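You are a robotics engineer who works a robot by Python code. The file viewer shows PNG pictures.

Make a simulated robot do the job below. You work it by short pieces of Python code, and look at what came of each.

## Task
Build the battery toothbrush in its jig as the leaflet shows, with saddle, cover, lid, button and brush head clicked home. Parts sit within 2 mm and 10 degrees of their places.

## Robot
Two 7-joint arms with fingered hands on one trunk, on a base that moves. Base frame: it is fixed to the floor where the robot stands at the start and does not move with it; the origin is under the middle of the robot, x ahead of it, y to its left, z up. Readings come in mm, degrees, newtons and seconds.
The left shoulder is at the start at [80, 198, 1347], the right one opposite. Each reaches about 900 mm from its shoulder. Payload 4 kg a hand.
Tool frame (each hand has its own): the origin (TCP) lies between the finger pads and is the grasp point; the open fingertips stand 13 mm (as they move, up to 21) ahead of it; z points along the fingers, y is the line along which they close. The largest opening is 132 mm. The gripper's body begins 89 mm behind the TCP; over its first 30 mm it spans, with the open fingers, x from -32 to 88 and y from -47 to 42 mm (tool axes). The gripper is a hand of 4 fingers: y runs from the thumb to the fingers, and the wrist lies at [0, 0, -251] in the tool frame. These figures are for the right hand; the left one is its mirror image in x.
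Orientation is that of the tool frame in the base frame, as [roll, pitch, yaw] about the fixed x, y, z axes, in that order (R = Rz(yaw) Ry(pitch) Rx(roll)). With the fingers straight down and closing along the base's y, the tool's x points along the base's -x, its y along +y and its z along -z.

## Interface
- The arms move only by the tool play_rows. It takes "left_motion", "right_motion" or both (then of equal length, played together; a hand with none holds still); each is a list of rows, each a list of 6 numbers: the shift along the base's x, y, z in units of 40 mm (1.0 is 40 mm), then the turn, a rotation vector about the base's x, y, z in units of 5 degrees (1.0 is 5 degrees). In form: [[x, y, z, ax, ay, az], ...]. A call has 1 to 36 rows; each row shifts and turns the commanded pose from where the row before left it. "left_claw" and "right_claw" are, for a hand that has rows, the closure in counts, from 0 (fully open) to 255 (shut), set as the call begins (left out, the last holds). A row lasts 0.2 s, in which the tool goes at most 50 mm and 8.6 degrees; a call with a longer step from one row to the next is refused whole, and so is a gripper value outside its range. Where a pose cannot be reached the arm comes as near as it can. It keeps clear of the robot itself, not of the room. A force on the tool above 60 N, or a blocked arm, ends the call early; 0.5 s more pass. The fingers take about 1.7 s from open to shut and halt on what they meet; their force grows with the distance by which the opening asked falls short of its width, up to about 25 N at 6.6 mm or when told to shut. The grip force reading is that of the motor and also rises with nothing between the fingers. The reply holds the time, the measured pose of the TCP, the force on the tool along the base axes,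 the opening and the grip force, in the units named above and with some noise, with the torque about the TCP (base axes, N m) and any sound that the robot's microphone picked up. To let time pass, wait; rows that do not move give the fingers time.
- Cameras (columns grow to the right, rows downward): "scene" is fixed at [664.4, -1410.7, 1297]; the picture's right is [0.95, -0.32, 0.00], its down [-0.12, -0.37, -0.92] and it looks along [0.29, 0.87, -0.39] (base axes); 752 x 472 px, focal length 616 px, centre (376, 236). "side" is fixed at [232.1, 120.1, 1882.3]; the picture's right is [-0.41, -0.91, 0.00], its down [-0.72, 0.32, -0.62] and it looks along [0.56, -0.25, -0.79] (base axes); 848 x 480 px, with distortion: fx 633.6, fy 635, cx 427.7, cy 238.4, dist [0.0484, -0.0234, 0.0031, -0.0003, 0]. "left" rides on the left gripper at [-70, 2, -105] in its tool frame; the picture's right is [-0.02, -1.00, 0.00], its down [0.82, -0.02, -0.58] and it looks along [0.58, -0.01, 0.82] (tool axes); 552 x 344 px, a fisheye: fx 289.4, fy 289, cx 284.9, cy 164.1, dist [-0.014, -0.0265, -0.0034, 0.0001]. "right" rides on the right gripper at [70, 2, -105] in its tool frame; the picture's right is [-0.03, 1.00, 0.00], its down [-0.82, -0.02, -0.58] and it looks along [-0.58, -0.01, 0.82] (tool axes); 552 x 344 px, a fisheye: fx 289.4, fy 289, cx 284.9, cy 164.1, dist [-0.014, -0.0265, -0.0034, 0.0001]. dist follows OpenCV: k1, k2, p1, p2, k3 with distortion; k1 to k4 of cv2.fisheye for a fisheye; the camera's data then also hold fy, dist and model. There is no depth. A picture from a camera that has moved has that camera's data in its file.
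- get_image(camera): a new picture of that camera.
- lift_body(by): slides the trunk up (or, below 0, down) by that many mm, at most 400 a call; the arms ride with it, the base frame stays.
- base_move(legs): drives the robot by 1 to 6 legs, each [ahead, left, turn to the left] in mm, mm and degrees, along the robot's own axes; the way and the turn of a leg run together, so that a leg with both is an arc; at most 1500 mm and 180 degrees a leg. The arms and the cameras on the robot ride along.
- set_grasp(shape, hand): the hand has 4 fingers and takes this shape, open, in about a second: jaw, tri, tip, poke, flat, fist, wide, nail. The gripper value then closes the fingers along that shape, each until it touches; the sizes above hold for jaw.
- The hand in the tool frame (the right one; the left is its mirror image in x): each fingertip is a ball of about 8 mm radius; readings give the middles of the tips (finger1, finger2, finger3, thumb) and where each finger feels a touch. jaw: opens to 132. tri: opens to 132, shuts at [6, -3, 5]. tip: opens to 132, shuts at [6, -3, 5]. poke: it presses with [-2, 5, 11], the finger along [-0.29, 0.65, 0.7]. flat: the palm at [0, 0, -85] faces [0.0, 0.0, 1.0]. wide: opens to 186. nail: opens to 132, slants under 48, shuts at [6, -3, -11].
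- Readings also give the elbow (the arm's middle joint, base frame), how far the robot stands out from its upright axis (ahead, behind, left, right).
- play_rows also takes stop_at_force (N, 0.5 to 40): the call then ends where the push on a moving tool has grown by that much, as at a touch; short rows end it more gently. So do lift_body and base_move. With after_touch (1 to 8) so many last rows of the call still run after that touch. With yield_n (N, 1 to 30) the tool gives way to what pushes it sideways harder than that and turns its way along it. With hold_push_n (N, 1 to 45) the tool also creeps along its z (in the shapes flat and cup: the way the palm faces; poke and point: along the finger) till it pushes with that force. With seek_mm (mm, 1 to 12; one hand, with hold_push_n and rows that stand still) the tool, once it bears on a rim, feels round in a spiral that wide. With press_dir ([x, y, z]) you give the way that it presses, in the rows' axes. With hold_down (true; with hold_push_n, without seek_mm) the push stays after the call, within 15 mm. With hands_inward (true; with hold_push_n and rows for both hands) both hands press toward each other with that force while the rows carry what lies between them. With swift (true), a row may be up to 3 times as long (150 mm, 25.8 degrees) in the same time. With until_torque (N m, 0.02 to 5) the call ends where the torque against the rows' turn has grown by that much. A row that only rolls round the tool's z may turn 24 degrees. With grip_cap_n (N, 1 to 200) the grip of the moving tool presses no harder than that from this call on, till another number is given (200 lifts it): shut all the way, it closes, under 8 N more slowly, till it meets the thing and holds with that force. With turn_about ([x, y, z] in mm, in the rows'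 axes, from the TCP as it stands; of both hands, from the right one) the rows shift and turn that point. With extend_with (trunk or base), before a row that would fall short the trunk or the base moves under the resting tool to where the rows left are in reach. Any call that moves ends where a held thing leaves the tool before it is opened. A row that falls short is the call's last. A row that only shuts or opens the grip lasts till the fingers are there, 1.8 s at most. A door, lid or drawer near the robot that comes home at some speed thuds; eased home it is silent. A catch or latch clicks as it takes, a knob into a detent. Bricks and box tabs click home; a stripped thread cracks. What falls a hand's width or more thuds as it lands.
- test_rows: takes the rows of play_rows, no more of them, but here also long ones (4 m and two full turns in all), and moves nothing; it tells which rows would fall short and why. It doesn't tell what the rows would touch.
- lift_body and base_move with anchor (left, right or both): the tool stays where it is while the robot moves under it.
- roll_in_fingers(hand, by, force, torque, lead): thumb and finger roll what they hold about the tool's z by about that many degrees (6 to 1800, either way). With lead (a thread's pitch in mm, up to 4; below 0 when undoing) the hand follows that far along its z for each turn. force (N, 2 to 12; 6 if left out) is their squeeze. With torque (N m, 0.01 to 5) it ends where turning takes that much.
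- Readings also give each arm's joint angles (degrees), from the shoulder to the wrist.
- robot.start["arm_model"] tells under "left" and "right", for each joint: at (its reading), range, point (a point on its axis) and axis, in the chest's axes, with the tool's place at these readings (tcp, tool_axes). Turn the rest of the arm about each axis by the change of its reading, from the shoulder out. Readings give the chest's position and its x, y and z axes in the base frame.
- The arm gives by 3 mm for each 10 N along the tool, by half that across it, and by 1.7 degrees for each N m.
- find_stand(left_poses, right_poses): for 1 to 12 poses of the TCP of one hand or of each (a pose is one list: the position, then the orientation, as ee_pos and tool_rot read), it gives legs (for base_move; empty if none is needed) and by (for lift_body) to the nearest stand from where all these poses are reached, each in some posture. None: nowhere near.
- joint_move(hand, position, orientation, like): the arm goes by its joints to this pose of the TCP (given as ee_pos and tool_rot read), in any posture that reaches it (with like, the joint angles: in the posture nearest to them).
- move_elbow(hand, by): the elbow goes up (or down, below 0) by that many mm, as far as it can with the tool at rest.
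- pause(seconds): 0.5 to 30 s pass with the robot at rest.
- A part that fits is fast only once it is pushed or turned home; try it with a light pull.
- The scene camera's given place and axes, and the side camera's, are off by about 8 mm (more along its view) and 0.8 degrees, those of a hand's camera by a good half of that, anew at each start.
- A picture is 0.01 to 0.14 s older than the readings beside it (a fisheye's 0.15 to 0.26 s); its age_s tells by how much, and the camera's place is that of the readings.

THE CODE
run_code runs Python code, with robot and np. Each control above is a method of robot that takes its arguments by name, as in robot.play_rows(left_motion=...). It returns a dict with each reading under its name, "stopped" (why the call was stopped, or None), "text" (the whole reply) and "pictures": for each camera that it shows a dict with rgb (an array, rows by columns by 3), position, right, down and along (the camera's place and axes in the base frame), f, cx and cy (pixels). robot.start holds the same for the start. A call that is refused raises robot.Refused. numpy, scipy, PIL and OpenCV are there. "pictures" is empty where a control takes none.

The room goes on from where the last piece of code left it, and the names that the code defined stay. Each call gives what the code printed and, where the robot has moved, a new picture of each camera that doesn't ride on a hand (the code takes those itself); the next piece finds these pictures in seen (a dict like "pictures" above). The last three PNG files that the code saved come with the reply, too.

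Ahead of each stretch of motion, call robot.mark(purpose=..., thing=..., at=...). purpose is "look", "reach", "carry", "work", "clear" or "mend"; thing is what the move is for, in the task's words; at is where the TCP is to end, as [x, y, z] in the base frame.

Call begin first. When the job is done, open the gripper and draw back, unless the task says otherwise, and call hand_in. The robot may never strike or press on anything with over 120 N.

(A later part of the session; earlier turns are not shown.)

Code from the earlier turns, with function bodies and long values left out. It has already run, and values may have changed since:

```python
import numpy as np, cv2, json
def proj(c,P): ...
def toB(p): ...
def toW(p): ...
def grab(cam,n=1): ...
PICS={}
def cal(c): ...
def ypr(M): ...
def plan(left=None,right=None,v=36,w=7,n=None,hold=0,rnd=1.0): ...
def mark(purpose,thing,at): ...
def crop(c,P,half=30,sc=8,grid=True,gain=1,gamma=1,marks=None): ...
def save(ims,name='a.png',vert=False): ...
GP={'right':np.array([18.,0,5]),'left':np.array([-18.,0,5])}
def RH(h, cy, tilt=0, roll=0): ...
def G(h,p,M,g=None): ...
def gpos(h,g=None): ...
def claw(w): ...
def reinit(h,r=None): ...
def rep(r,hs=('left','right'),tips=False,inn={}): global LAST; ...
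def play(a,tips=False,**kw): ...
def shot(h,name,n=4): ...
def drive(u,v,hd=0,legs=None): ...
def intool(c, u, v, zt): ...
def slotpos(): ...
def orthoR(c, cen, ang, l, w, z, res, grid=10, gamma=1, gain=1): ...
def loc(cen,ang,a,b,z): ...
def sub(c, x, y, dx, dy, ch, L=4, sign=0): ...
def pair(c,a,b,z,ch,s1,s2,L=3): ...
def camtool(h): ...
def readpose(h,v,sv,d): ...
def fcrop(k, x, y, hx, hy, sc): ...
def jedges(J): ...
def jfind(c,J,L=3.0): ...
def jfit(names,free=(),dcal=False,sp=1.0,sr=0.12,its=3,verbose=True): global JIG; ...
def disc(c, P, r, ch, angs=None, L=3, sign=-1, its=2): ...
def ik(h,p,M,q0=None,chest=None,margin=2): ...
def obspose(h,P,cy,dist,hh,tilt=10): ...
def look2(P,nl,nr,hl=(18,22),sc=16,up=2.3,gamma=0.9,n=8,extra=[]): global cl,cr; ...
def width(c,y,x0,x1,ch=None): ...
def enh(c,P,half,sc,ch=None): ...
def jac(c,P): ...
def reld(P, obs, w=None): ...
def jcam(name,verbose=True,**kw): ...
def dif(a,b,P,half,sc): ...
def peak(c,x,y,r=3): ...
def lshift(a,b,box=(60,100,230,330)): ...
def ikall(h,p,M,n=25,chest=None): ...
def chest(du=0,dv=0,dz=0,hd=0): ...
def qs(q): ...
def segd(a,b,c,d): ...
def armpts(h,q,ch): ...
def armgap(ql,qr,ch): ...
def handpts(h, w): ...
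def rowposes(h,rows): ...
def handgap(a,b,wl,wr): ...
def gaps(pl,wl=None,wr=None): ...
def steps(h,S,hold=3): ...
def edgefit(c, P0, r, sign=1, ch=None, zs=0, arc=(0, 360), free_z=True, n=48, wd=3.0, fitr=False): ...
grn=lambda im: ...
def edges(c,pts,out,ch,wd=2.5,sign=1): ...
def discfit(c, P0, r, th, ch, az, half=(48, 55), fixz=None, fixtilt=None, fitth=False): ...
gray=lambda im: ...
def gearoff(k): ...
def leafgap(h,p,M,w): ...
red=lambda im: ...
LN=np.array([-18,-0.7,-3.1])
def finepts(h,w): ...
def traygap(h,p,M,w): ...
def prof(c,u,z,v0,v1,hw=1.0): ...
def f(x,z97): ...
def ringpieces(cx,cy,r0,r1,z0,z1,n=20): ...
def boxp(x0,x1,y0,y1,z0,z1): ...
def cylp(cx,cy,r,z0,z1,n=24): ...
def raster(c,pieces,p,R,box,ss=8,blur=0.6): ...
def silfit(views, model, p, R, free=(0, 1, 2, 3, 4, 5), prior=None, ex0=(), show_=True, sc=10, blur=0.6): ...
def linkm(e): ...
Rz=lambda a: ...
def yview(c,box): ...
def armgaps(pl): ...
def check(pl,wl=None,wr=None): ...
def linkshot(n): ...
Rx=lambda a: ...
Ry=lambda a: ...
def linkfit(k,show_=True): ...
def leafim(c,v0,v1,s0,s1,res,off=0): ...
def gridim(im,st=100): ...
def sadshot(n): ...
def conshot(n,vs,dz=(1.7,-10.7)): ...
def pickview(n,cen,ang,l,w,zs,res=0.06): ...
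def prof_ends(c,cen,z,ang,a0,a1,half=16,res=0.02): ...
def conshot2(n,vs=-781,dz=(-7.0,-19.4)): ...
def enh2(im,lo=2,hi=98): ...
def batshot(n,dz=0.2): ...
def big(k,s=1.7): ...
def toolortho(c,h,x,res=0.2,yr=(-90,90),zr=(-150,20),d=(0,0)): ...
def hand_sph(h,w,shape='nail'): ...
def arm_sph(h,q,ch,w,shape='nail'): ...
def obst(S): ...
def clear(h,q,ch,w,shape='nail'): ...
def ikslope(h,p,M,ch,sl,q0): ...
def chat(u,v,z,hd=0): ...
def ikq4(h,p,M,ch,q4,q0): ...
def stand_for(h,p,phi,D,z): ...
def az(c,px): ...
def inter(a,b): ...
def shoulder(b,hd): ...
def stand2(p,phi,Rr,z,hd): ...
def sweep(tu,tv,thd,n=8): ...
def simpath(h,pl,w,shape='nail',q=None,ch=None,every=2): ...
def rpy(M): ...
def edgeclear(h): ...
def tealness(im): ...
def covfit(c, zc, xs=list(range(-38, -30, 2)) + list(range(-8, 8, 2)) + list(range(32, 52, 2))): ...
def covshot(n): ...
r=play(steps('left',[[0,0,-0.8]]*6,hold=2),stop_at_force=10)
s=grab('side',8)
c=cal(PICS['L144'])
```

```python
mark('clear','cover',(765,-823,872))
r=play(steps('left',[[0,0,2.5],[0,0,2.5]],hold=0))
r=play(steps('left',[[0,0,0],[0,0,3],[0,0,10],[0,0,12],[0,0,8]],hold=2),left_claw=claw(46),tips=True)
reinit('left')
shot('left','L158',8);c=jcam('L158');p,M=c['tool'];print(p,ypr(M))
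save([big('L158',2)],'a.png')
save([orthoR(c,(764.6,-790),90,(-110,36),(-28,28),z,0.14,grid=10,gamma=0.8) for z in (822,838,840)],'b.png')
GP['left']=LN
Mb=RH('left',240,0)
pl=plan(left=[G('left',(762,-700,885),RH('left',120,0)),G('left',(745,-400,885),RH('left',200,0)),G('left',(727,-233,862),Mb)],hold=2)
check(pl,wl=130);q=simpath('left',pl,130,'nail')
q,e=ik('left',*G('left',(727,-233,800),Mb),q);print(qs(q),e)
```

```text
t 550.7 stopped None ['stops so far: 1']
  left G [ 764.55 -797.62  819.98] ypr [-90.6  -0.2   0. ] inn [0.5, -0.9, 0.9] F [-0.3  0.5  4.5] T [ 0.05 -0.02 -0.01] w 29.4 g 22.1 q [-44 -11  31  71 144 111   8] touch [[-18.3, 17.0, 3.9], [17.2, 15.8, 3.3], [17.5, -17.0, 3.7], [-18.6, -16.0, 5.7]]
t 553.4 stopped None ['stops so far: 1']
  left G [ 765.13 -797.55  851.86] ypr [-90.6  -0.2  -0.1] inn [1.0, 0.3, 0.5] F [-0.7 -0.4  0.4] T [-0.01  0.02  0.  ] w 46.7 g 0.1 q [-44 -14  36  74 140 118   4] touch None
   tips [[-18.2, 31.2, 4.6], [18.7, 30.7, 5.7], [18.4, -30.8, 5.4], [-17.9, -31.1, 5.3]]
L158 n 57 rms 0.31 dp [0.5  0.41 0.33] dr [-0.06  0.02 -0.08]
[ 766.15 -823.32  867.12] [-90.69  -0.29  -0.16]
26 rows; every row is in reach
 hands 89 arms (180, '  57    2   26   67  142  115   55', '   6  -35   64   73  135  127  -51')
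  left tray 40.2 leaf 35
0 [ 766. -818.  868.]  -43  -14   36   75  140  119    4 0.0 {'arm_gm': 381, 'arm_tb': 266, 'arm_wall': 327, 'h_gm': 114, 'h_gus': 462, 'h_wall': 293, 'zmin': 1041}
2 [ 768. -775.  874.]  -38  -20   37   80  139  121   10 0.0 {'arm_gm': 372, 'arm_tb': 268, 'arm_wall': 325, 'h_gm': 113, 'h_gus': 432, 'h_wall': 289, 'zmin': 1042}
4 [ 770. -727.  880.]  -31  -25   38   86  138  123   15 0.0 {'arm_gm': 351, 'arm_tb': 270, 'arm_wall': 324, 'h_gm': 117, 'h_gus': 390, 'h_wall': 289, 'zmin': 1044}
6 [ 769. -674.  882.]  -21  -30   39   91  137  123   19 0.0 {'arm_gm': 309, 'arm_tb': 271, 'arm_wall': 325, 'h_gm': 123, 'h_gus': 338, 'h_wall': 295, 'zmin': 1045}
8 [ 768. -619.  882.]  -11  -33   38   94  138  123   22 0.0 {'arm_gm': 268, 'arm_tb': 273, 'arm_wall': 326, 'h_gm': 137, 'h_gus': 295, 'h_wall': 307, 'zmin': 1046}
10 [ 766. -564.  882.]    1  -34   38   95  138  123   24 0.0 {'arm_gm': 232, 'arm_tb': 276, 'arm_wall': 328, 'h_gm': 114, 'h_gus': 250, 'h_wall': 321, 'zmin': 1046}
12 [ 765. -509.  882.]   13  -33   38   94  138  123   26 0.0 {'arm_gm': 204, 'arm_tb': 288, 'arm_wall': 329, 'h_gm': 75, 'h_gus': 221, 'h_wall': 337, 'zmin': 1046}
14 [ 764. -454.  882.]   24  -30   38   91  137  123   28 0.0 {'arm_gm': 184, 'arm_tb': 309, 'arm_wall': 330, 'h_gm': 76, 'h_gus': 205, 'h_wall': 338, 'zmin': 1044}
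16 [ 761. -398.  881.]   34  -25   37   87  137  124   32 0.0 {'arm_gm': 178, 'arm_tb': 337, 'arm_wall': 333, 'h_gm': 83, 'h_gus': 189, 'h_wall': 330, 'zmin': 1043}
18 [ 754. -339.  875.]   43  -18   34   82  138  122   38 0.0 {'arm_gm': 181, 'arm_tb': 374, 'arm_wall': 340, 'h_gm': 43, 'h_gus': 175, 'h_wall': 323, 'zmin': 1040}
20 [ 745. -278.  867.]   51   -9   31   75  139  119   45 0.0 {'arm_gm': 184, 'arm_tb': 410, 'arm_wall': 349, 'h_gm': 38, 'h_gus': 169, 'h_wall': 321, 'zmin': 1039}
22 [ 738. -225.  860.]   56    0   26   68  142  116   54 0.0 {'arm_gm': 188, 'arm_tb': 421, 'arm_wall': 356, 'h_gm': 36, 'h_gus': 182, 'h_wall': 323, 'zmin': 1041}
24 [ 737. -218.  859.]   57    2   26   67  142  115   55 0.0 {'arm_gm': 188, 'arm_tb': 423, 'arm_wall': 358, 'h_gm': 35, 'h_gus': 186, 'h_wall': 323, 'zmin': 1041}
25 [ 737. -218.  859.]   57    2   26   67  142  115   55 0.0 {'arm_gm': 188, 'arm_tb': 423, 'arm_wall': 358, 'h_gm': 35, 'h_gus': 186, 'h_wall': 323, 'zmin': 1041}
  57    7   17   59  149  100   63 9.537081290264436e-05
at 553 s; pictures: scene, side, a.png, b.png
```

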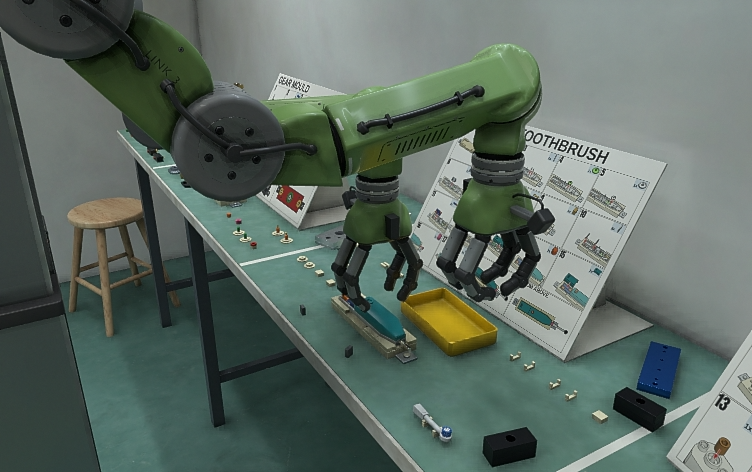

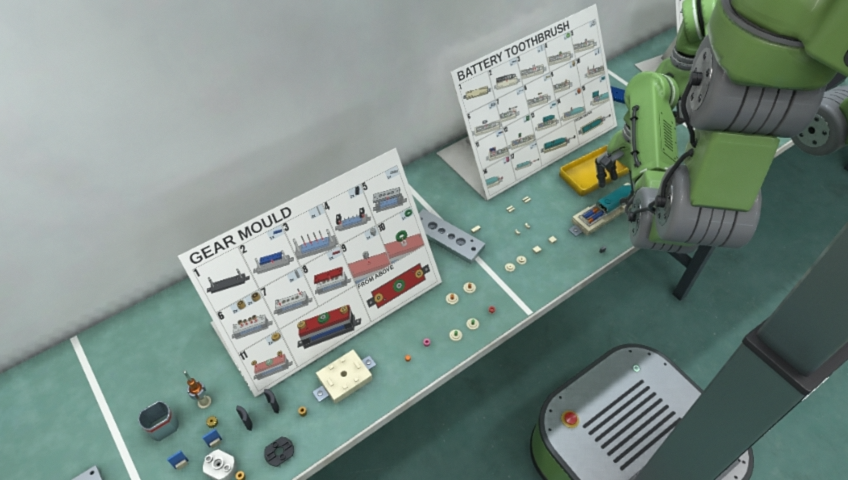

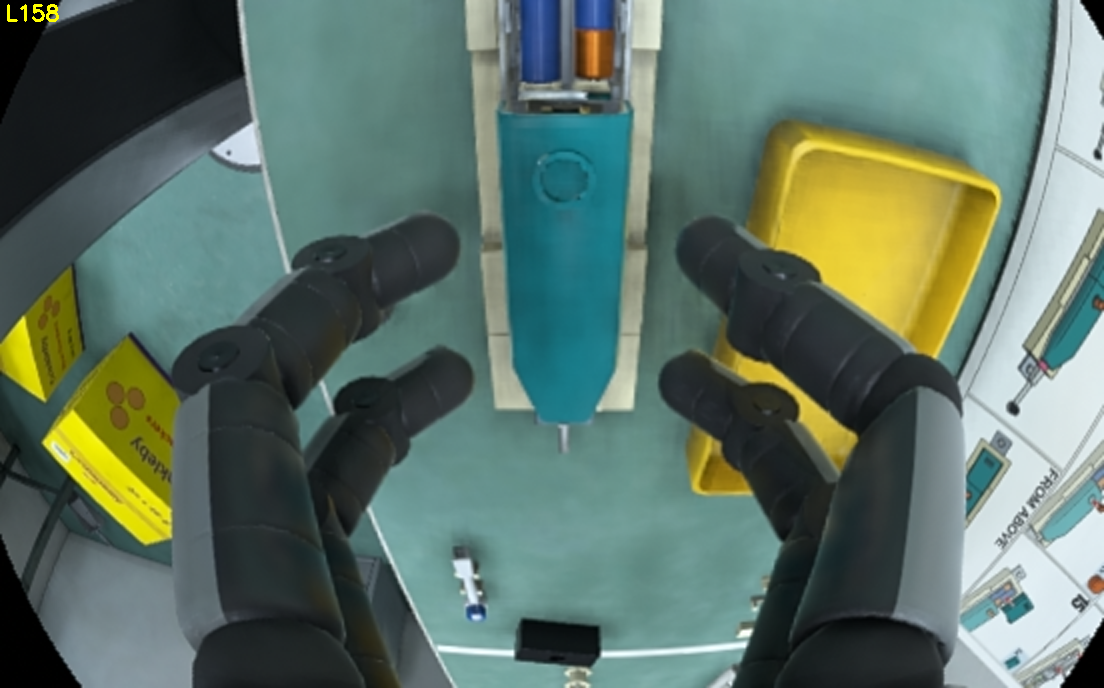

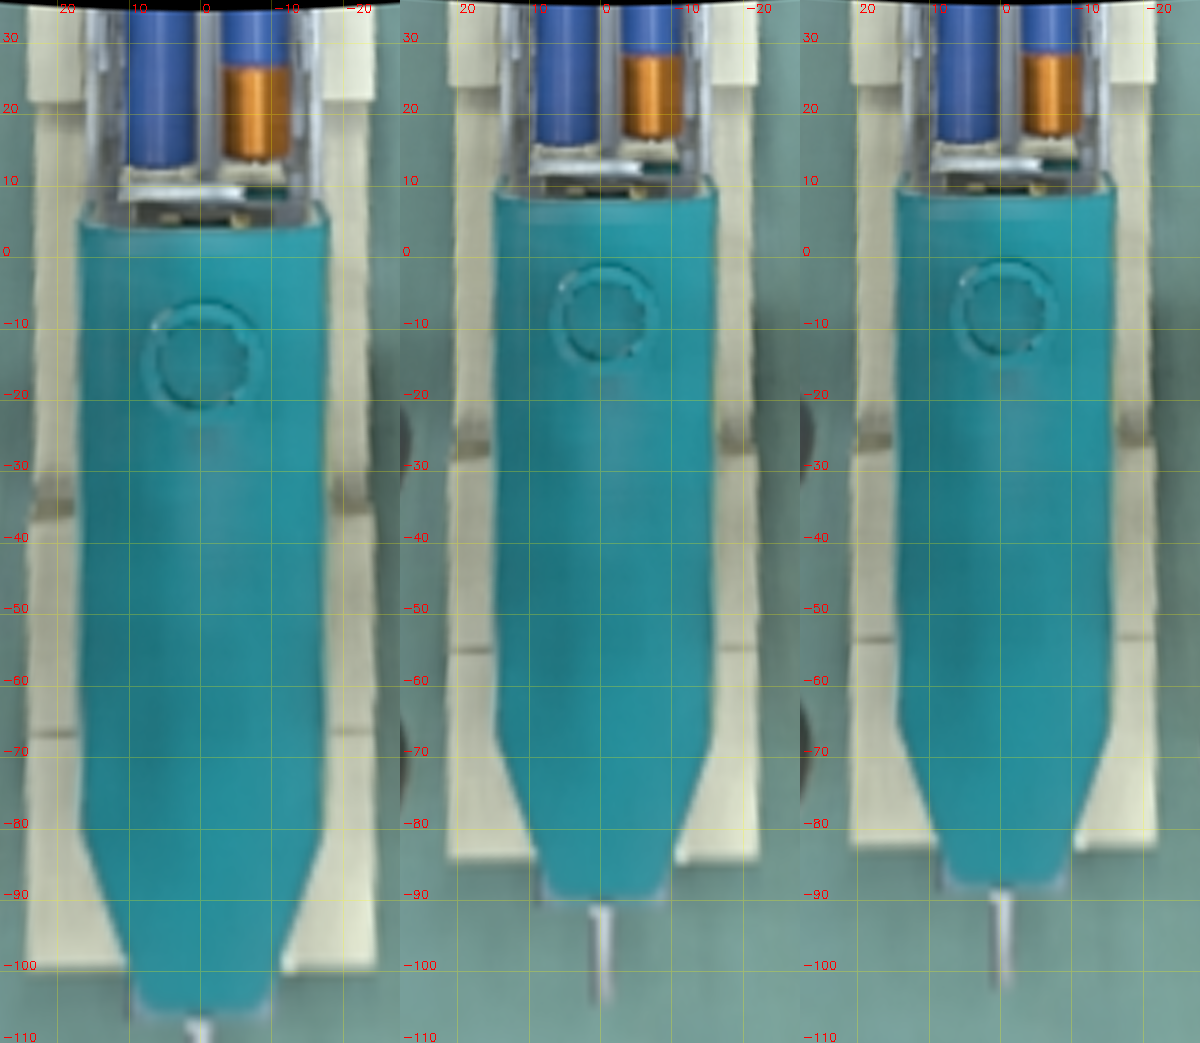

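```python
mark('reach','button',(736,-218,797))
r=play(pl,left_claw=0)
r=robot.set_grasp(shape='nail',hand='left');rep(r,['left'])
c=shot('left','L159',8)
save([big('L159',2)],'a.png')
save([orthoR(c,(0,0),0,(710,750),(-295,-215),z,0.11,grid=5,gamma=0.8) for z in (800,808)],'b.png')
```

```text
t 559.4 stopped None ['stops so far: 1']
  left G [ 726.26 -232.75  861.94] ypr [60.2 -0.3  0.3] inn [-0.9, 0.3, -0.0] F [ 0.2 -0.3  0.1] T [-0.01  0.02  0.01] w 131.7 g 0.1 q [ 57   2  25  68 141 115  55] touch None
t 560.3 stopped None ['stops so far: 1']
  left G [ 726.26 -232.75  861.94] ypr [60.2 -0.3  0.3] inn None F [ 0.5  0.1 -0.7] T [ 0.    0.02 -0.01] w 131.7 g 0.1 q [ 57   2  25  68 141 115  55] touch None
at 560 s; pictures: scene, side, a.png, b.png
```

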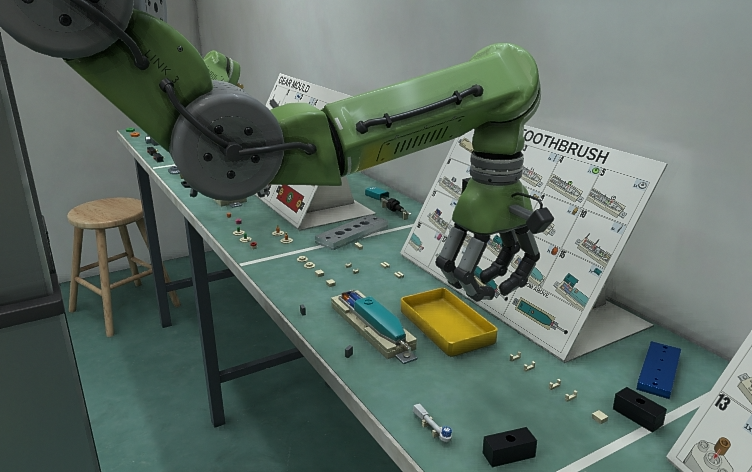

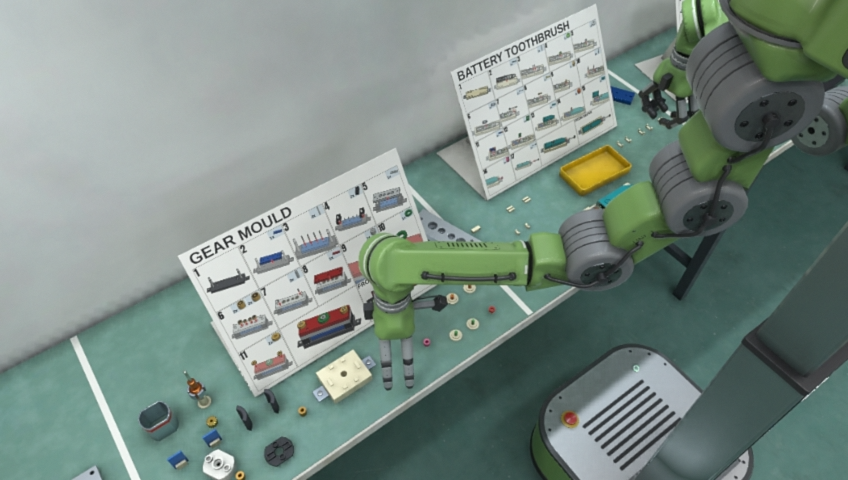

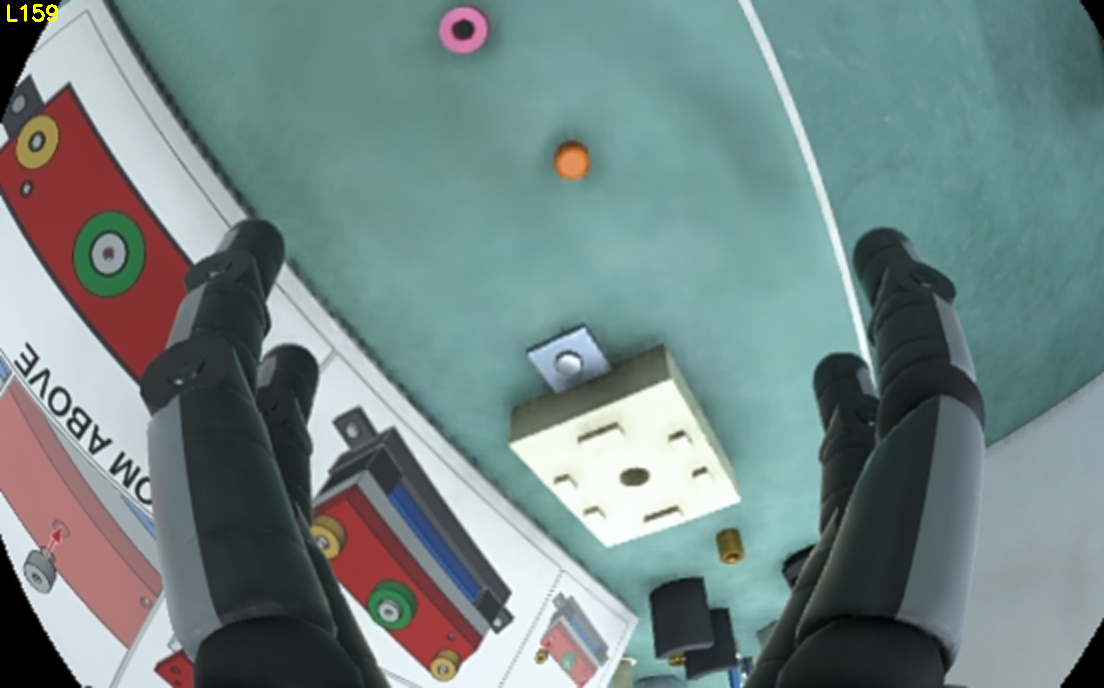

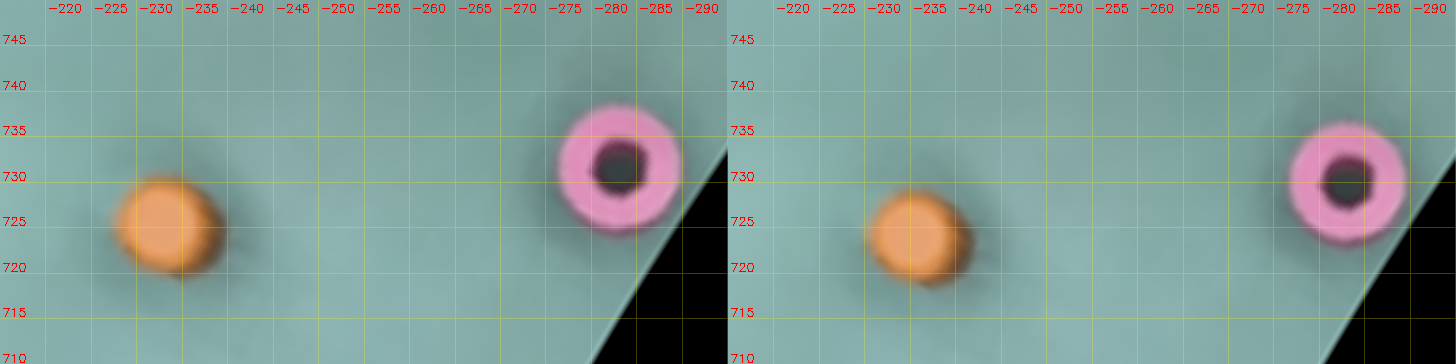

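```python
pl=plan(left=[G('left',(724.4,-234.9,812),Mb)],n=9,hold=2)
print([p.round(1).tolist() for p,M in rowposes('left',pl['left_motion'])])
rows=pl['left_motion']
# keep high while the tips swing forward, then go down
d=np.array(rows).sum(0);f=np.array([.02,.04,.05,.07,.09,.12,.17,.2,.16,.08]);f=f/f.sum()
r=play({'left_motion':[list(d*x) for x in f]+[[0.]*6]*3},left_claw=claw(20),tips=True)
c=shot('left','L160',8)
save([big('L160',2)],'a.png')
p,M=c['tool'];g=p+M@LN;print(g)
save([orthoR(c,(724.4,-234.9),60,(-15,15),(-22,22),z,0.08,grid=5,gamma=0.8) for z in (800,807.3)],'b.png')
```

```text
[[735.7, -217.5, 857.1], [735.5, -217.8, 851.7], [735.3, -218.1, 844.6], [735.0, -218.4, 837.5], [734.8, -218.7, 830.3], [734.5, -219.0, 823.2], [734.3, -219.3, 816.0], [734.1, -219.6, 810.7], [734.0, -219.7, 808.9], [734.0, -219.7, 808.9], [734.0, -219.7, 808.9]]
t 563.2 stopped None ['stops so far: 1']
  left G [ 724.33 -235.58  812.12] ypr [60.1  0.   0. ] inn [-0.2, -1.3, 0.2] F [ 0.  0. -0.] T [-0.   -0.01  0.  ] w 18.9 g 0.0 q [ 57   5  18  63 148 104  61] touch None
   tips [[-19.1, 16.9, -11.1], [18.1, 16.9, -10.6], [18.2, -16.7, -11.5], [-19.7, -18.1, -9.7]]
[ 724.33 -235.58  812.12]
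at 563 s; pictures: scene, side, a.png, b.png
```

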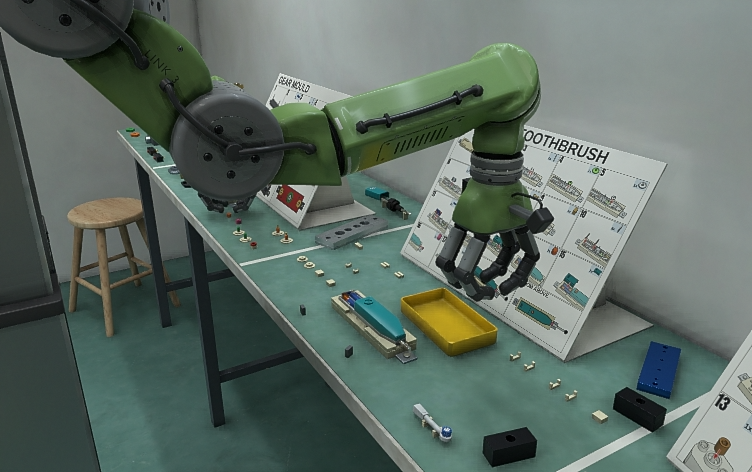

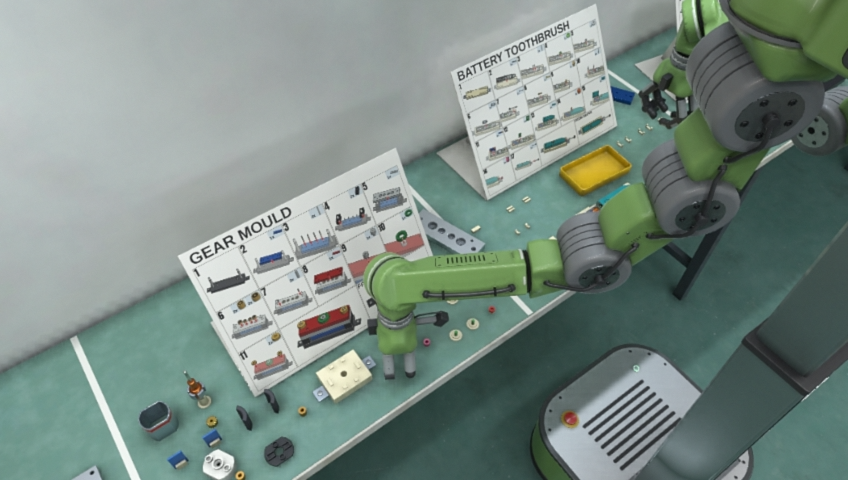

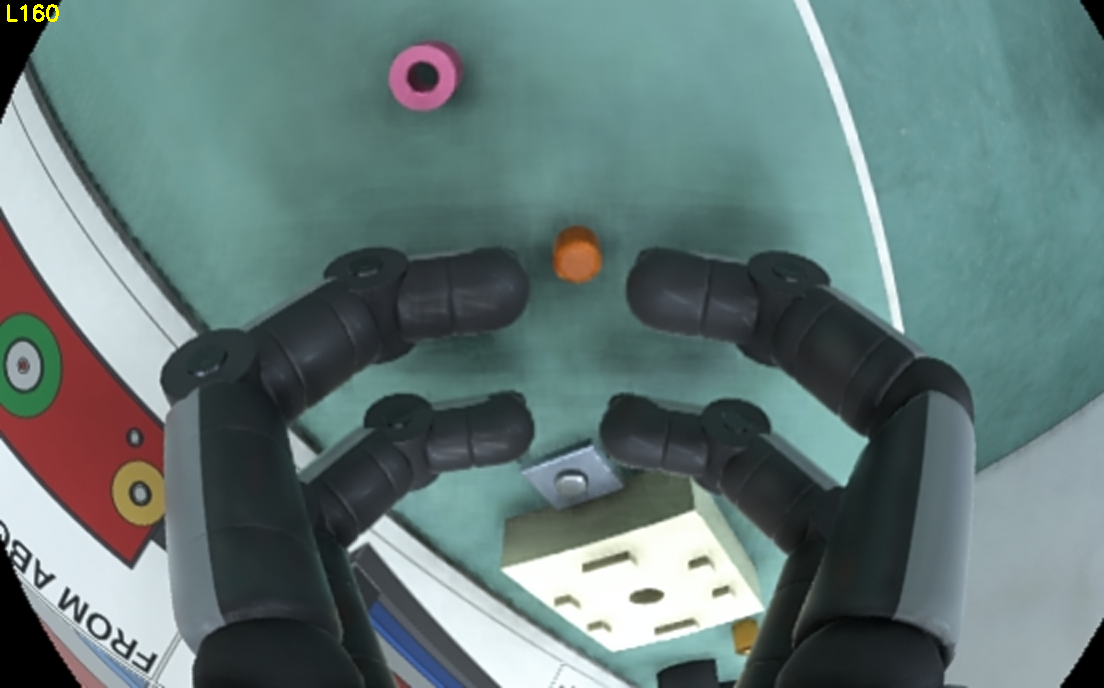

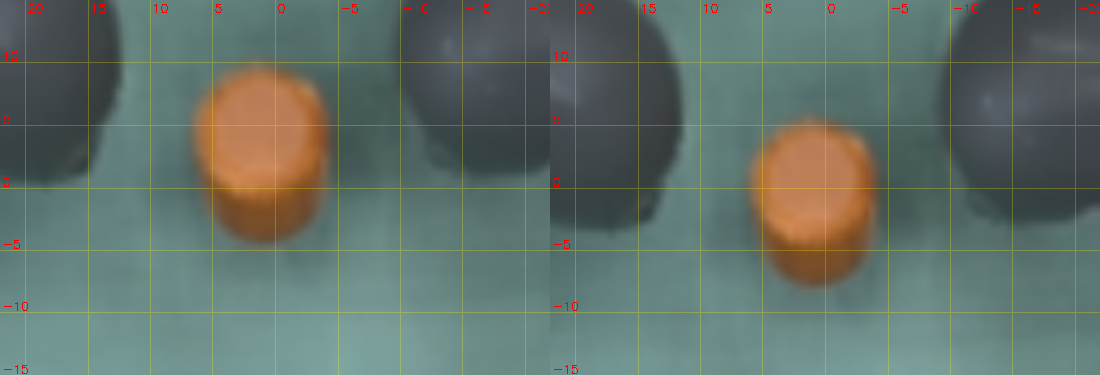

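```python
r=play(steps('left',[[-0.3,1.2,-4],[0,0,-4],[0,0,-2.5],[0,0,-1.2],[0,0,-1.2],[0,0,-1]],hold=1),stop_at_force=2,tips=True)
c=shot('left','L161',8)
p,M=c['tool'];g=p+M@LN;print(g)
save([orthoR(c,(724.4,-234.9),60,(-15,15),(-22,22),z,0.08,grid=5,gamma=0.8) for z in (800,807.5)],'b.png')
```

```text
t 564.8 stopped stopped in row 6 (left hand): the force on the tool changed by as much as was asked; the commanded pose now lies on the row's line, as far along as the tool got ['stops so far: 1', "stopped in row 6 (left hand): the force on the tool changed by as much as was asked; the commanded pose now lies on the row's line, as far along as the tool got"]
  left G [ 723.59 -234.33  799.89] ypr [60.1  0.   0. ] inn ([-0.4, 0.1, 1.7], 'reset') F [ 0.2 -0.6  0.3] T [-0.01 -0.03  0.  ] w 18.9 g 0.1 q [ 57   6  16  61 149 101  62] touch None
   tips [[-17.6, 17.5, -11.2], [18.0, 17.6, -11.1], [17.6, -17.7, -11.5], [-19.0, -18.2, -11.6]]
[ 723.59 -234.33  799.89]
at 565 s; pictures: scene, side, b.png
```

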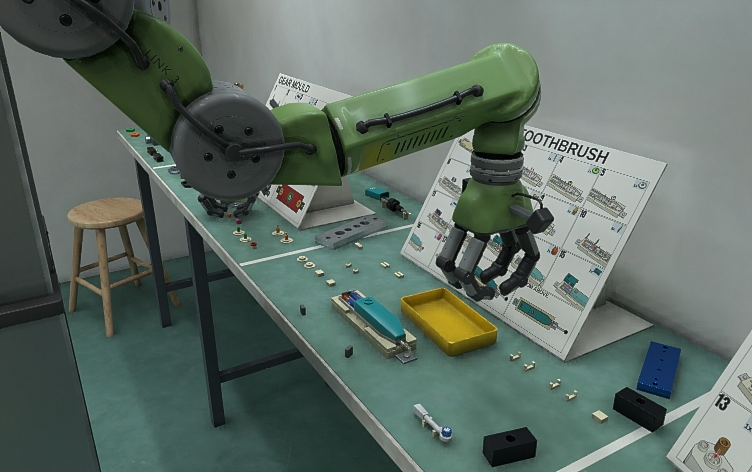

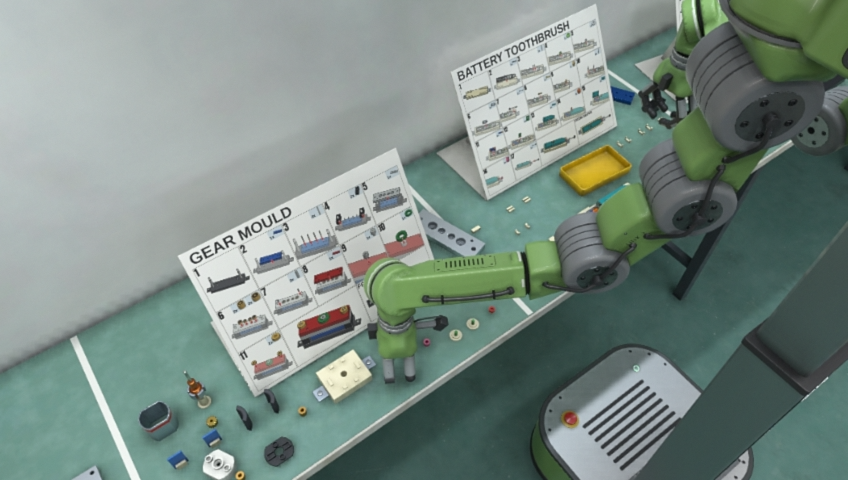

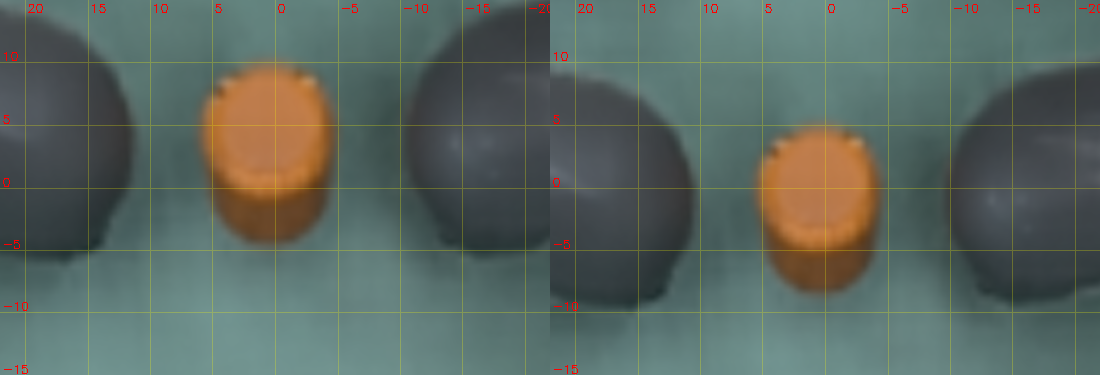

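```python
r=play(steps('left',[[0.35,0.6,0]],hold=5),left_claw=255,grip_cap_n=6,hold_push_n=2,tips=True)
c=shot('left','L162',8)
p,M=c['tool'];g=p+M@LN;print(g)
save([orthoR(c,(724.4,-234.9),60,(-15,15),(-22,22),z,0.08,grid=5,gamma=0.8) for z in (800,807.5)],'b.png')
```

```text
t 567.6 stopped None ['stops so far: 1']
  left G [ 724.22 -233.72  800.55] ypr [60.1  0.  -0. ] inn ([0.4, -0.0, -0.0], 'reset') F [-0.7  0.3  2.3] T [-0.04  0.05 -0.02] w 3.3 g 5.9 q [ 57   7  16  61 149 100  62] touch [[-18.6, 4.8, -10.5], None, None, [-19.5, -5.7, -9.7]]
   tips [[-18.1, 10.0, -11.6], [17.6, 5.9, -12.1], [18.3, -6.0, -12.2], [-19.0, -11.0, -11.1]]
[ 724.22 -233.72  800.55]
at 568 s; pictures: scene, side, b.png
```

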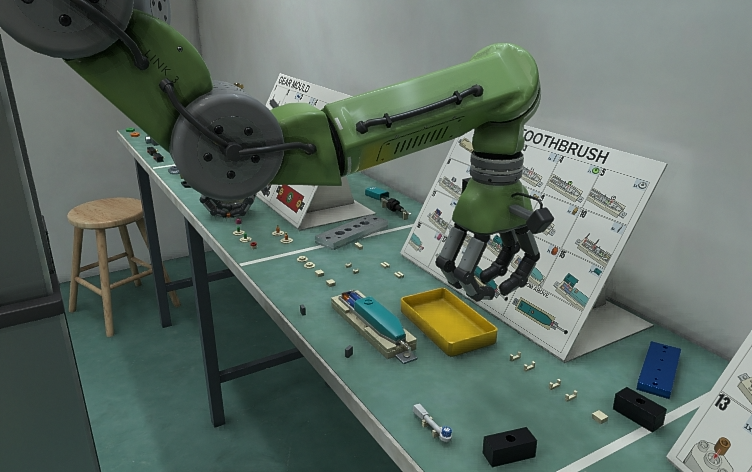

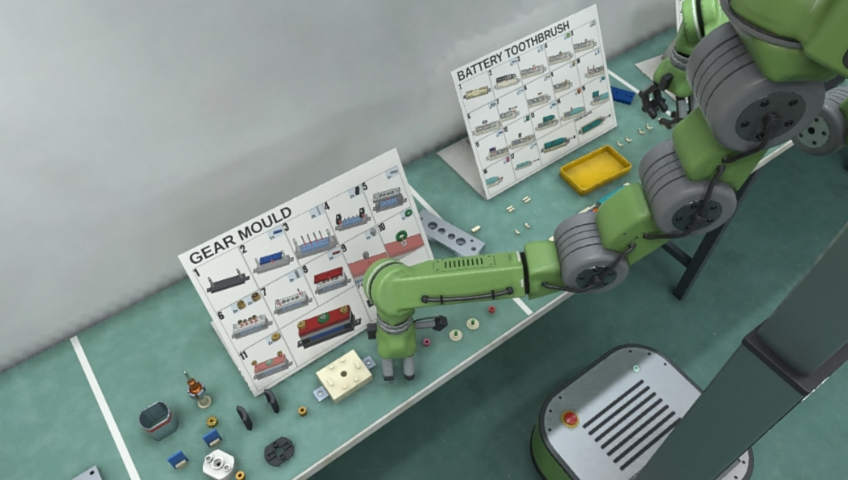

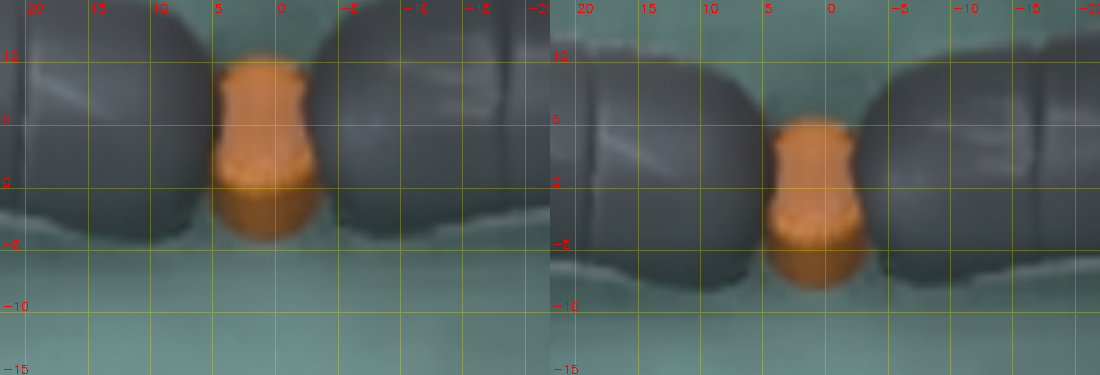

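```python
mark('carry','button',(783,-797.8,835))
r=play(steps('left',[[0,0,3],[0,0,6],[0,0,7]],hold=2),tips=True)
c=shot('left','L163',8)
p,M=c['tool'];g=p+M@LN;print(g)
save([orthoR(c,g[:2],60,(-15,15),(-22,22),z,0.08,grid=5,gamma=0.8) for z in (g[2]-0.5,g[2]+7)],'b.png')
```

```text
t 568.9 stopped None ['stops so far: 1']
  left G [ 724.2  -233.4   814.88] ypr [60.1  0.   0. ] inn [-0.3, 0.7, -1.8] F [-0.3  0.1 -0.2] T [-0.02  0.01 -0.03] w 3.1 g 5.9 q [ 57   5  18  63 147 104  60] touch [[-19.1, 5.2, -11.0], None, None, [-19.5, -4.8, -11.3]]
   tips [[-18.1, 10.0, -11.6], [17.6, 5.9, -12.1], [18.3, -6.0, -12.2], [-19.0, -11.0, -11.1]]
[ 724.2  -233.4   814.88]
at 569 s; pictures: scene, side, b.png
```

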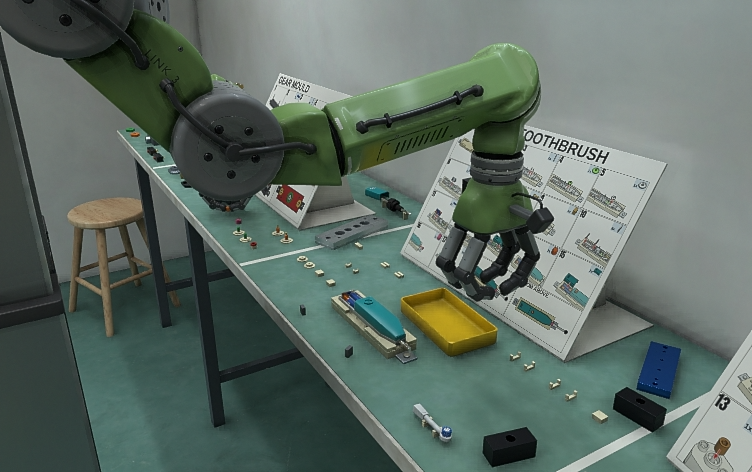

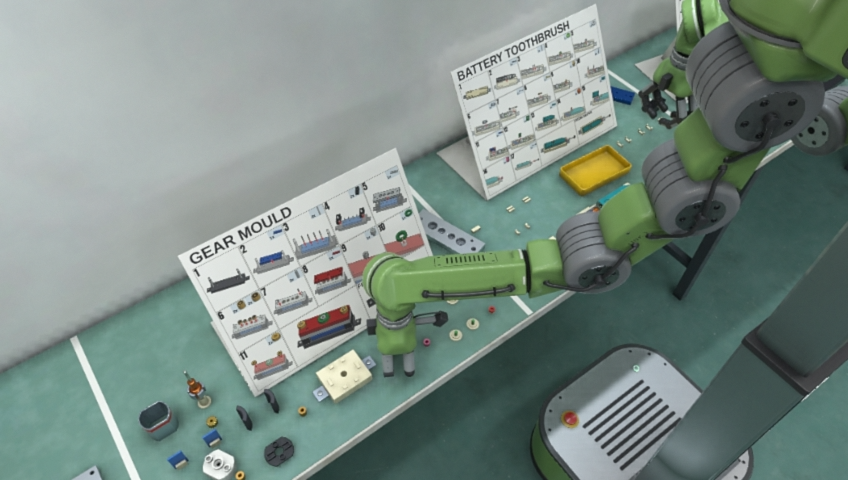

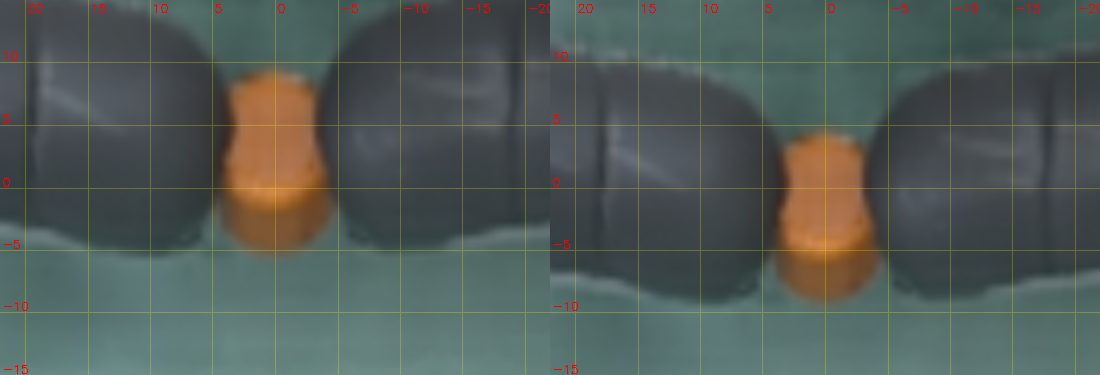

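```python
BB=np.array([-18.4,-0.7,-2.6]);GP['left']=BB
Mj=RH('left',90,0);g=gpos('left')
pl=plan(left=[G('left',g+[4,-10,42],RH('left',235,0)),G('left',(755,-480,868),RH('left',170,0)),G('left',(764.3,-797.8,866),Mj),G('left',(764.3,-797.8,846),Mj)],v=34,hold=3)
check(pl,wl=10);q=simpath('left',pl,10,'nail',every=3)
```

```text
28 rows; every row is in reach
 hands 94 arms (188, ' -44  -12   31   75  142  114    6', '   6  -36   64   73  135  126  -51')
  left tray 27.9 leaf 52
0 [ 735. -220.  820.]   57    4   19   64  146  106   59 0.0 {'arm_gm': 170, 'arm_tb': 415, 'arm_wall': 360, 'h_gm': 55, 'h_gus': 208, 'h_wall': 345, 'zmin': 1023}
3 [ 745. -275.  856.]   51   -8   28   75  141  117   43 0.0 {'arm_gm': 179, 'arm_tb': 408, 'arm_wall': 349, 'h_gm': 66, 'h_gus': 182, 'h_wall': 339, 'zmin': 1033}
6 [ 756. -355.  860.]   41  -19   32   83  140  119   32 0.0 {'arm_gm': 172, 'arm_tb': 356, 'arm_wall': 338, 'h_gm': 65, 'h_gus': 179, 'h_wall': 340, 'zmin': 1032}
9 [ 767. -436.  863.]   27  -26   34   89  139  120   25 0.0 {'arm_gm': 169, 'arm_tb': 306, 'arm_wall': 327, 'h_gm': 70, 'h_gus': 196, 'h_wall': 335, 'zmin': 1035}
12 [ 772. -519.  865.]   11  -30   34   93  139  119   21 0.0 {'arm_gm': 196, 'arm_tb': 272, 'arm_wall': 322, 'h_gm': 104, 'h_gus': 233, 'h_wall': 327, 'zmin': 1037}
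15 [ 770. -605.  865.]   -8  -31   34   93  140  119   19 0.0 {'arm_gm': 251, 'arm_tb': 262, 'arm_wall': 324, 'h_gm': 152, 'h_gus': 302, 'h_wall': 316, 'zmin': 1037}
18 [ 767. -691.  864.]  -25  -27   35   89  139  119   15 0.0 {'arm_gm': 318, 'arm_tb': 264, 'arm_wall': 327, 'h_gm': 150, 'h_gus': 373, 'h_wall': 312, 'zmin': 1036}
21 [ 765. -776.  864.]  -39  -19   34   81  139  119    8 0.0 {'arm_gm': 370, 'arm_tb': 266, 'arm_wall': 329, 'h_gm': 153, 'h_gus': 432, 'h_wall': 314, 'zmin': 1036}
24 [ 764. -816.  843.]  -44  -12   31   75  142  114    6 0.0 {'arm_gm': 376, 'arm_tb': 257, 'arm_wall': 330, 'h_gm': 147, 'h_gus': 463, 'h_wall': 318, 'zmin': 1028}
27 [ 764. -816.  843.]  -44  -12   31   75  142  114    6 0.0 {'arm_gm': 376, 'arm_tb': 257, 'arm_wall': 330, 'h_gm': 147, 'h_gus': 463, 'h_wall': 318, 'zmin': 1028}
at 569 s; pictures: scene, side
```

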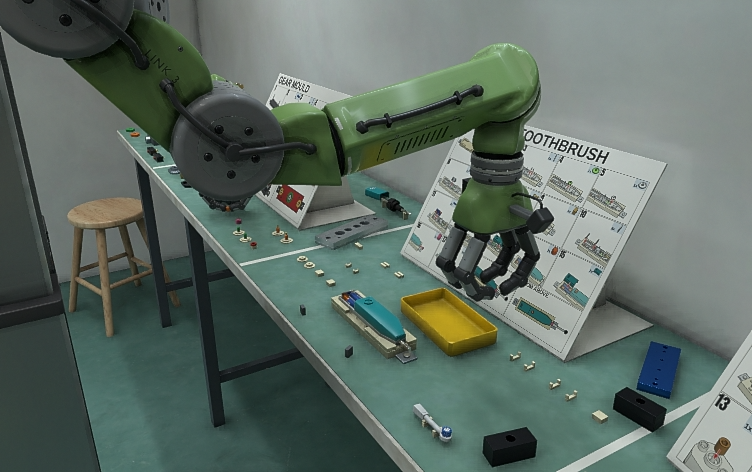

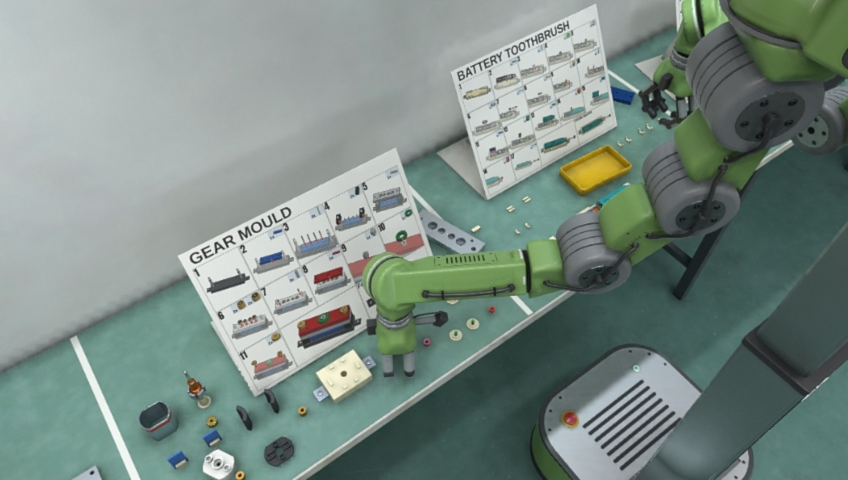

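```python
pl=plan(left=[G('left',g+[4,-10,42],RH('left',235,0)),G('left',(755,-480,868),RH('left',170,0)),G('left',(764.9,-796.8,866),Mj),G('left',(764.9,-796.8,846.5),Mj)],v=34,hold=3)
r=play(pl,tips=True)
def butshot(n):
    shot('left',n,8);c=jcam(n);p,M=c['tool'];g=p+M@BB;print(g,ypr(M))
    save([orthoR(c,(765,-797.8),90,(-16,20),(-18,18),z,0.06,grid=5,gamma=0.7) for z in (839.5,g[2])],'a.png')
    save([big(n,2)],'b.png')
    return c
c=butshot('L164')
```

```text
t 575.1 stopped None ['stops so far: 1']
  left G [ 765.56 -797.22  846.3 ] ypr [-89.8  -0.3  -0.1] inn [0.7, -0.5, -0.2] F [-0.2 -0.3 -0. ] T [-0.01 -0.02  0.01] w 2.2 g 6.2 q [-43 -12  30  76 142 114   6] touch [[-18.5, 4.1, -10.2], None, None, [-18.9, -6.1, -9.9]]
   tips [[-18.1, 10.0, -11.6], [17.6, 5.9, -12.1], [18.3, -6.0, -12.2], [-18.4, -10.6, -10.1]]
L164 n 23 rms 0.2 dp [-0.15 -1.2   1.25] dr [ 0.01  0.   -0.16]
[ 765.25 -798.41  847.54] [-90.    -0.32  -0.07]
at 575 s; pictures: scene, side, a.png, b.png
```

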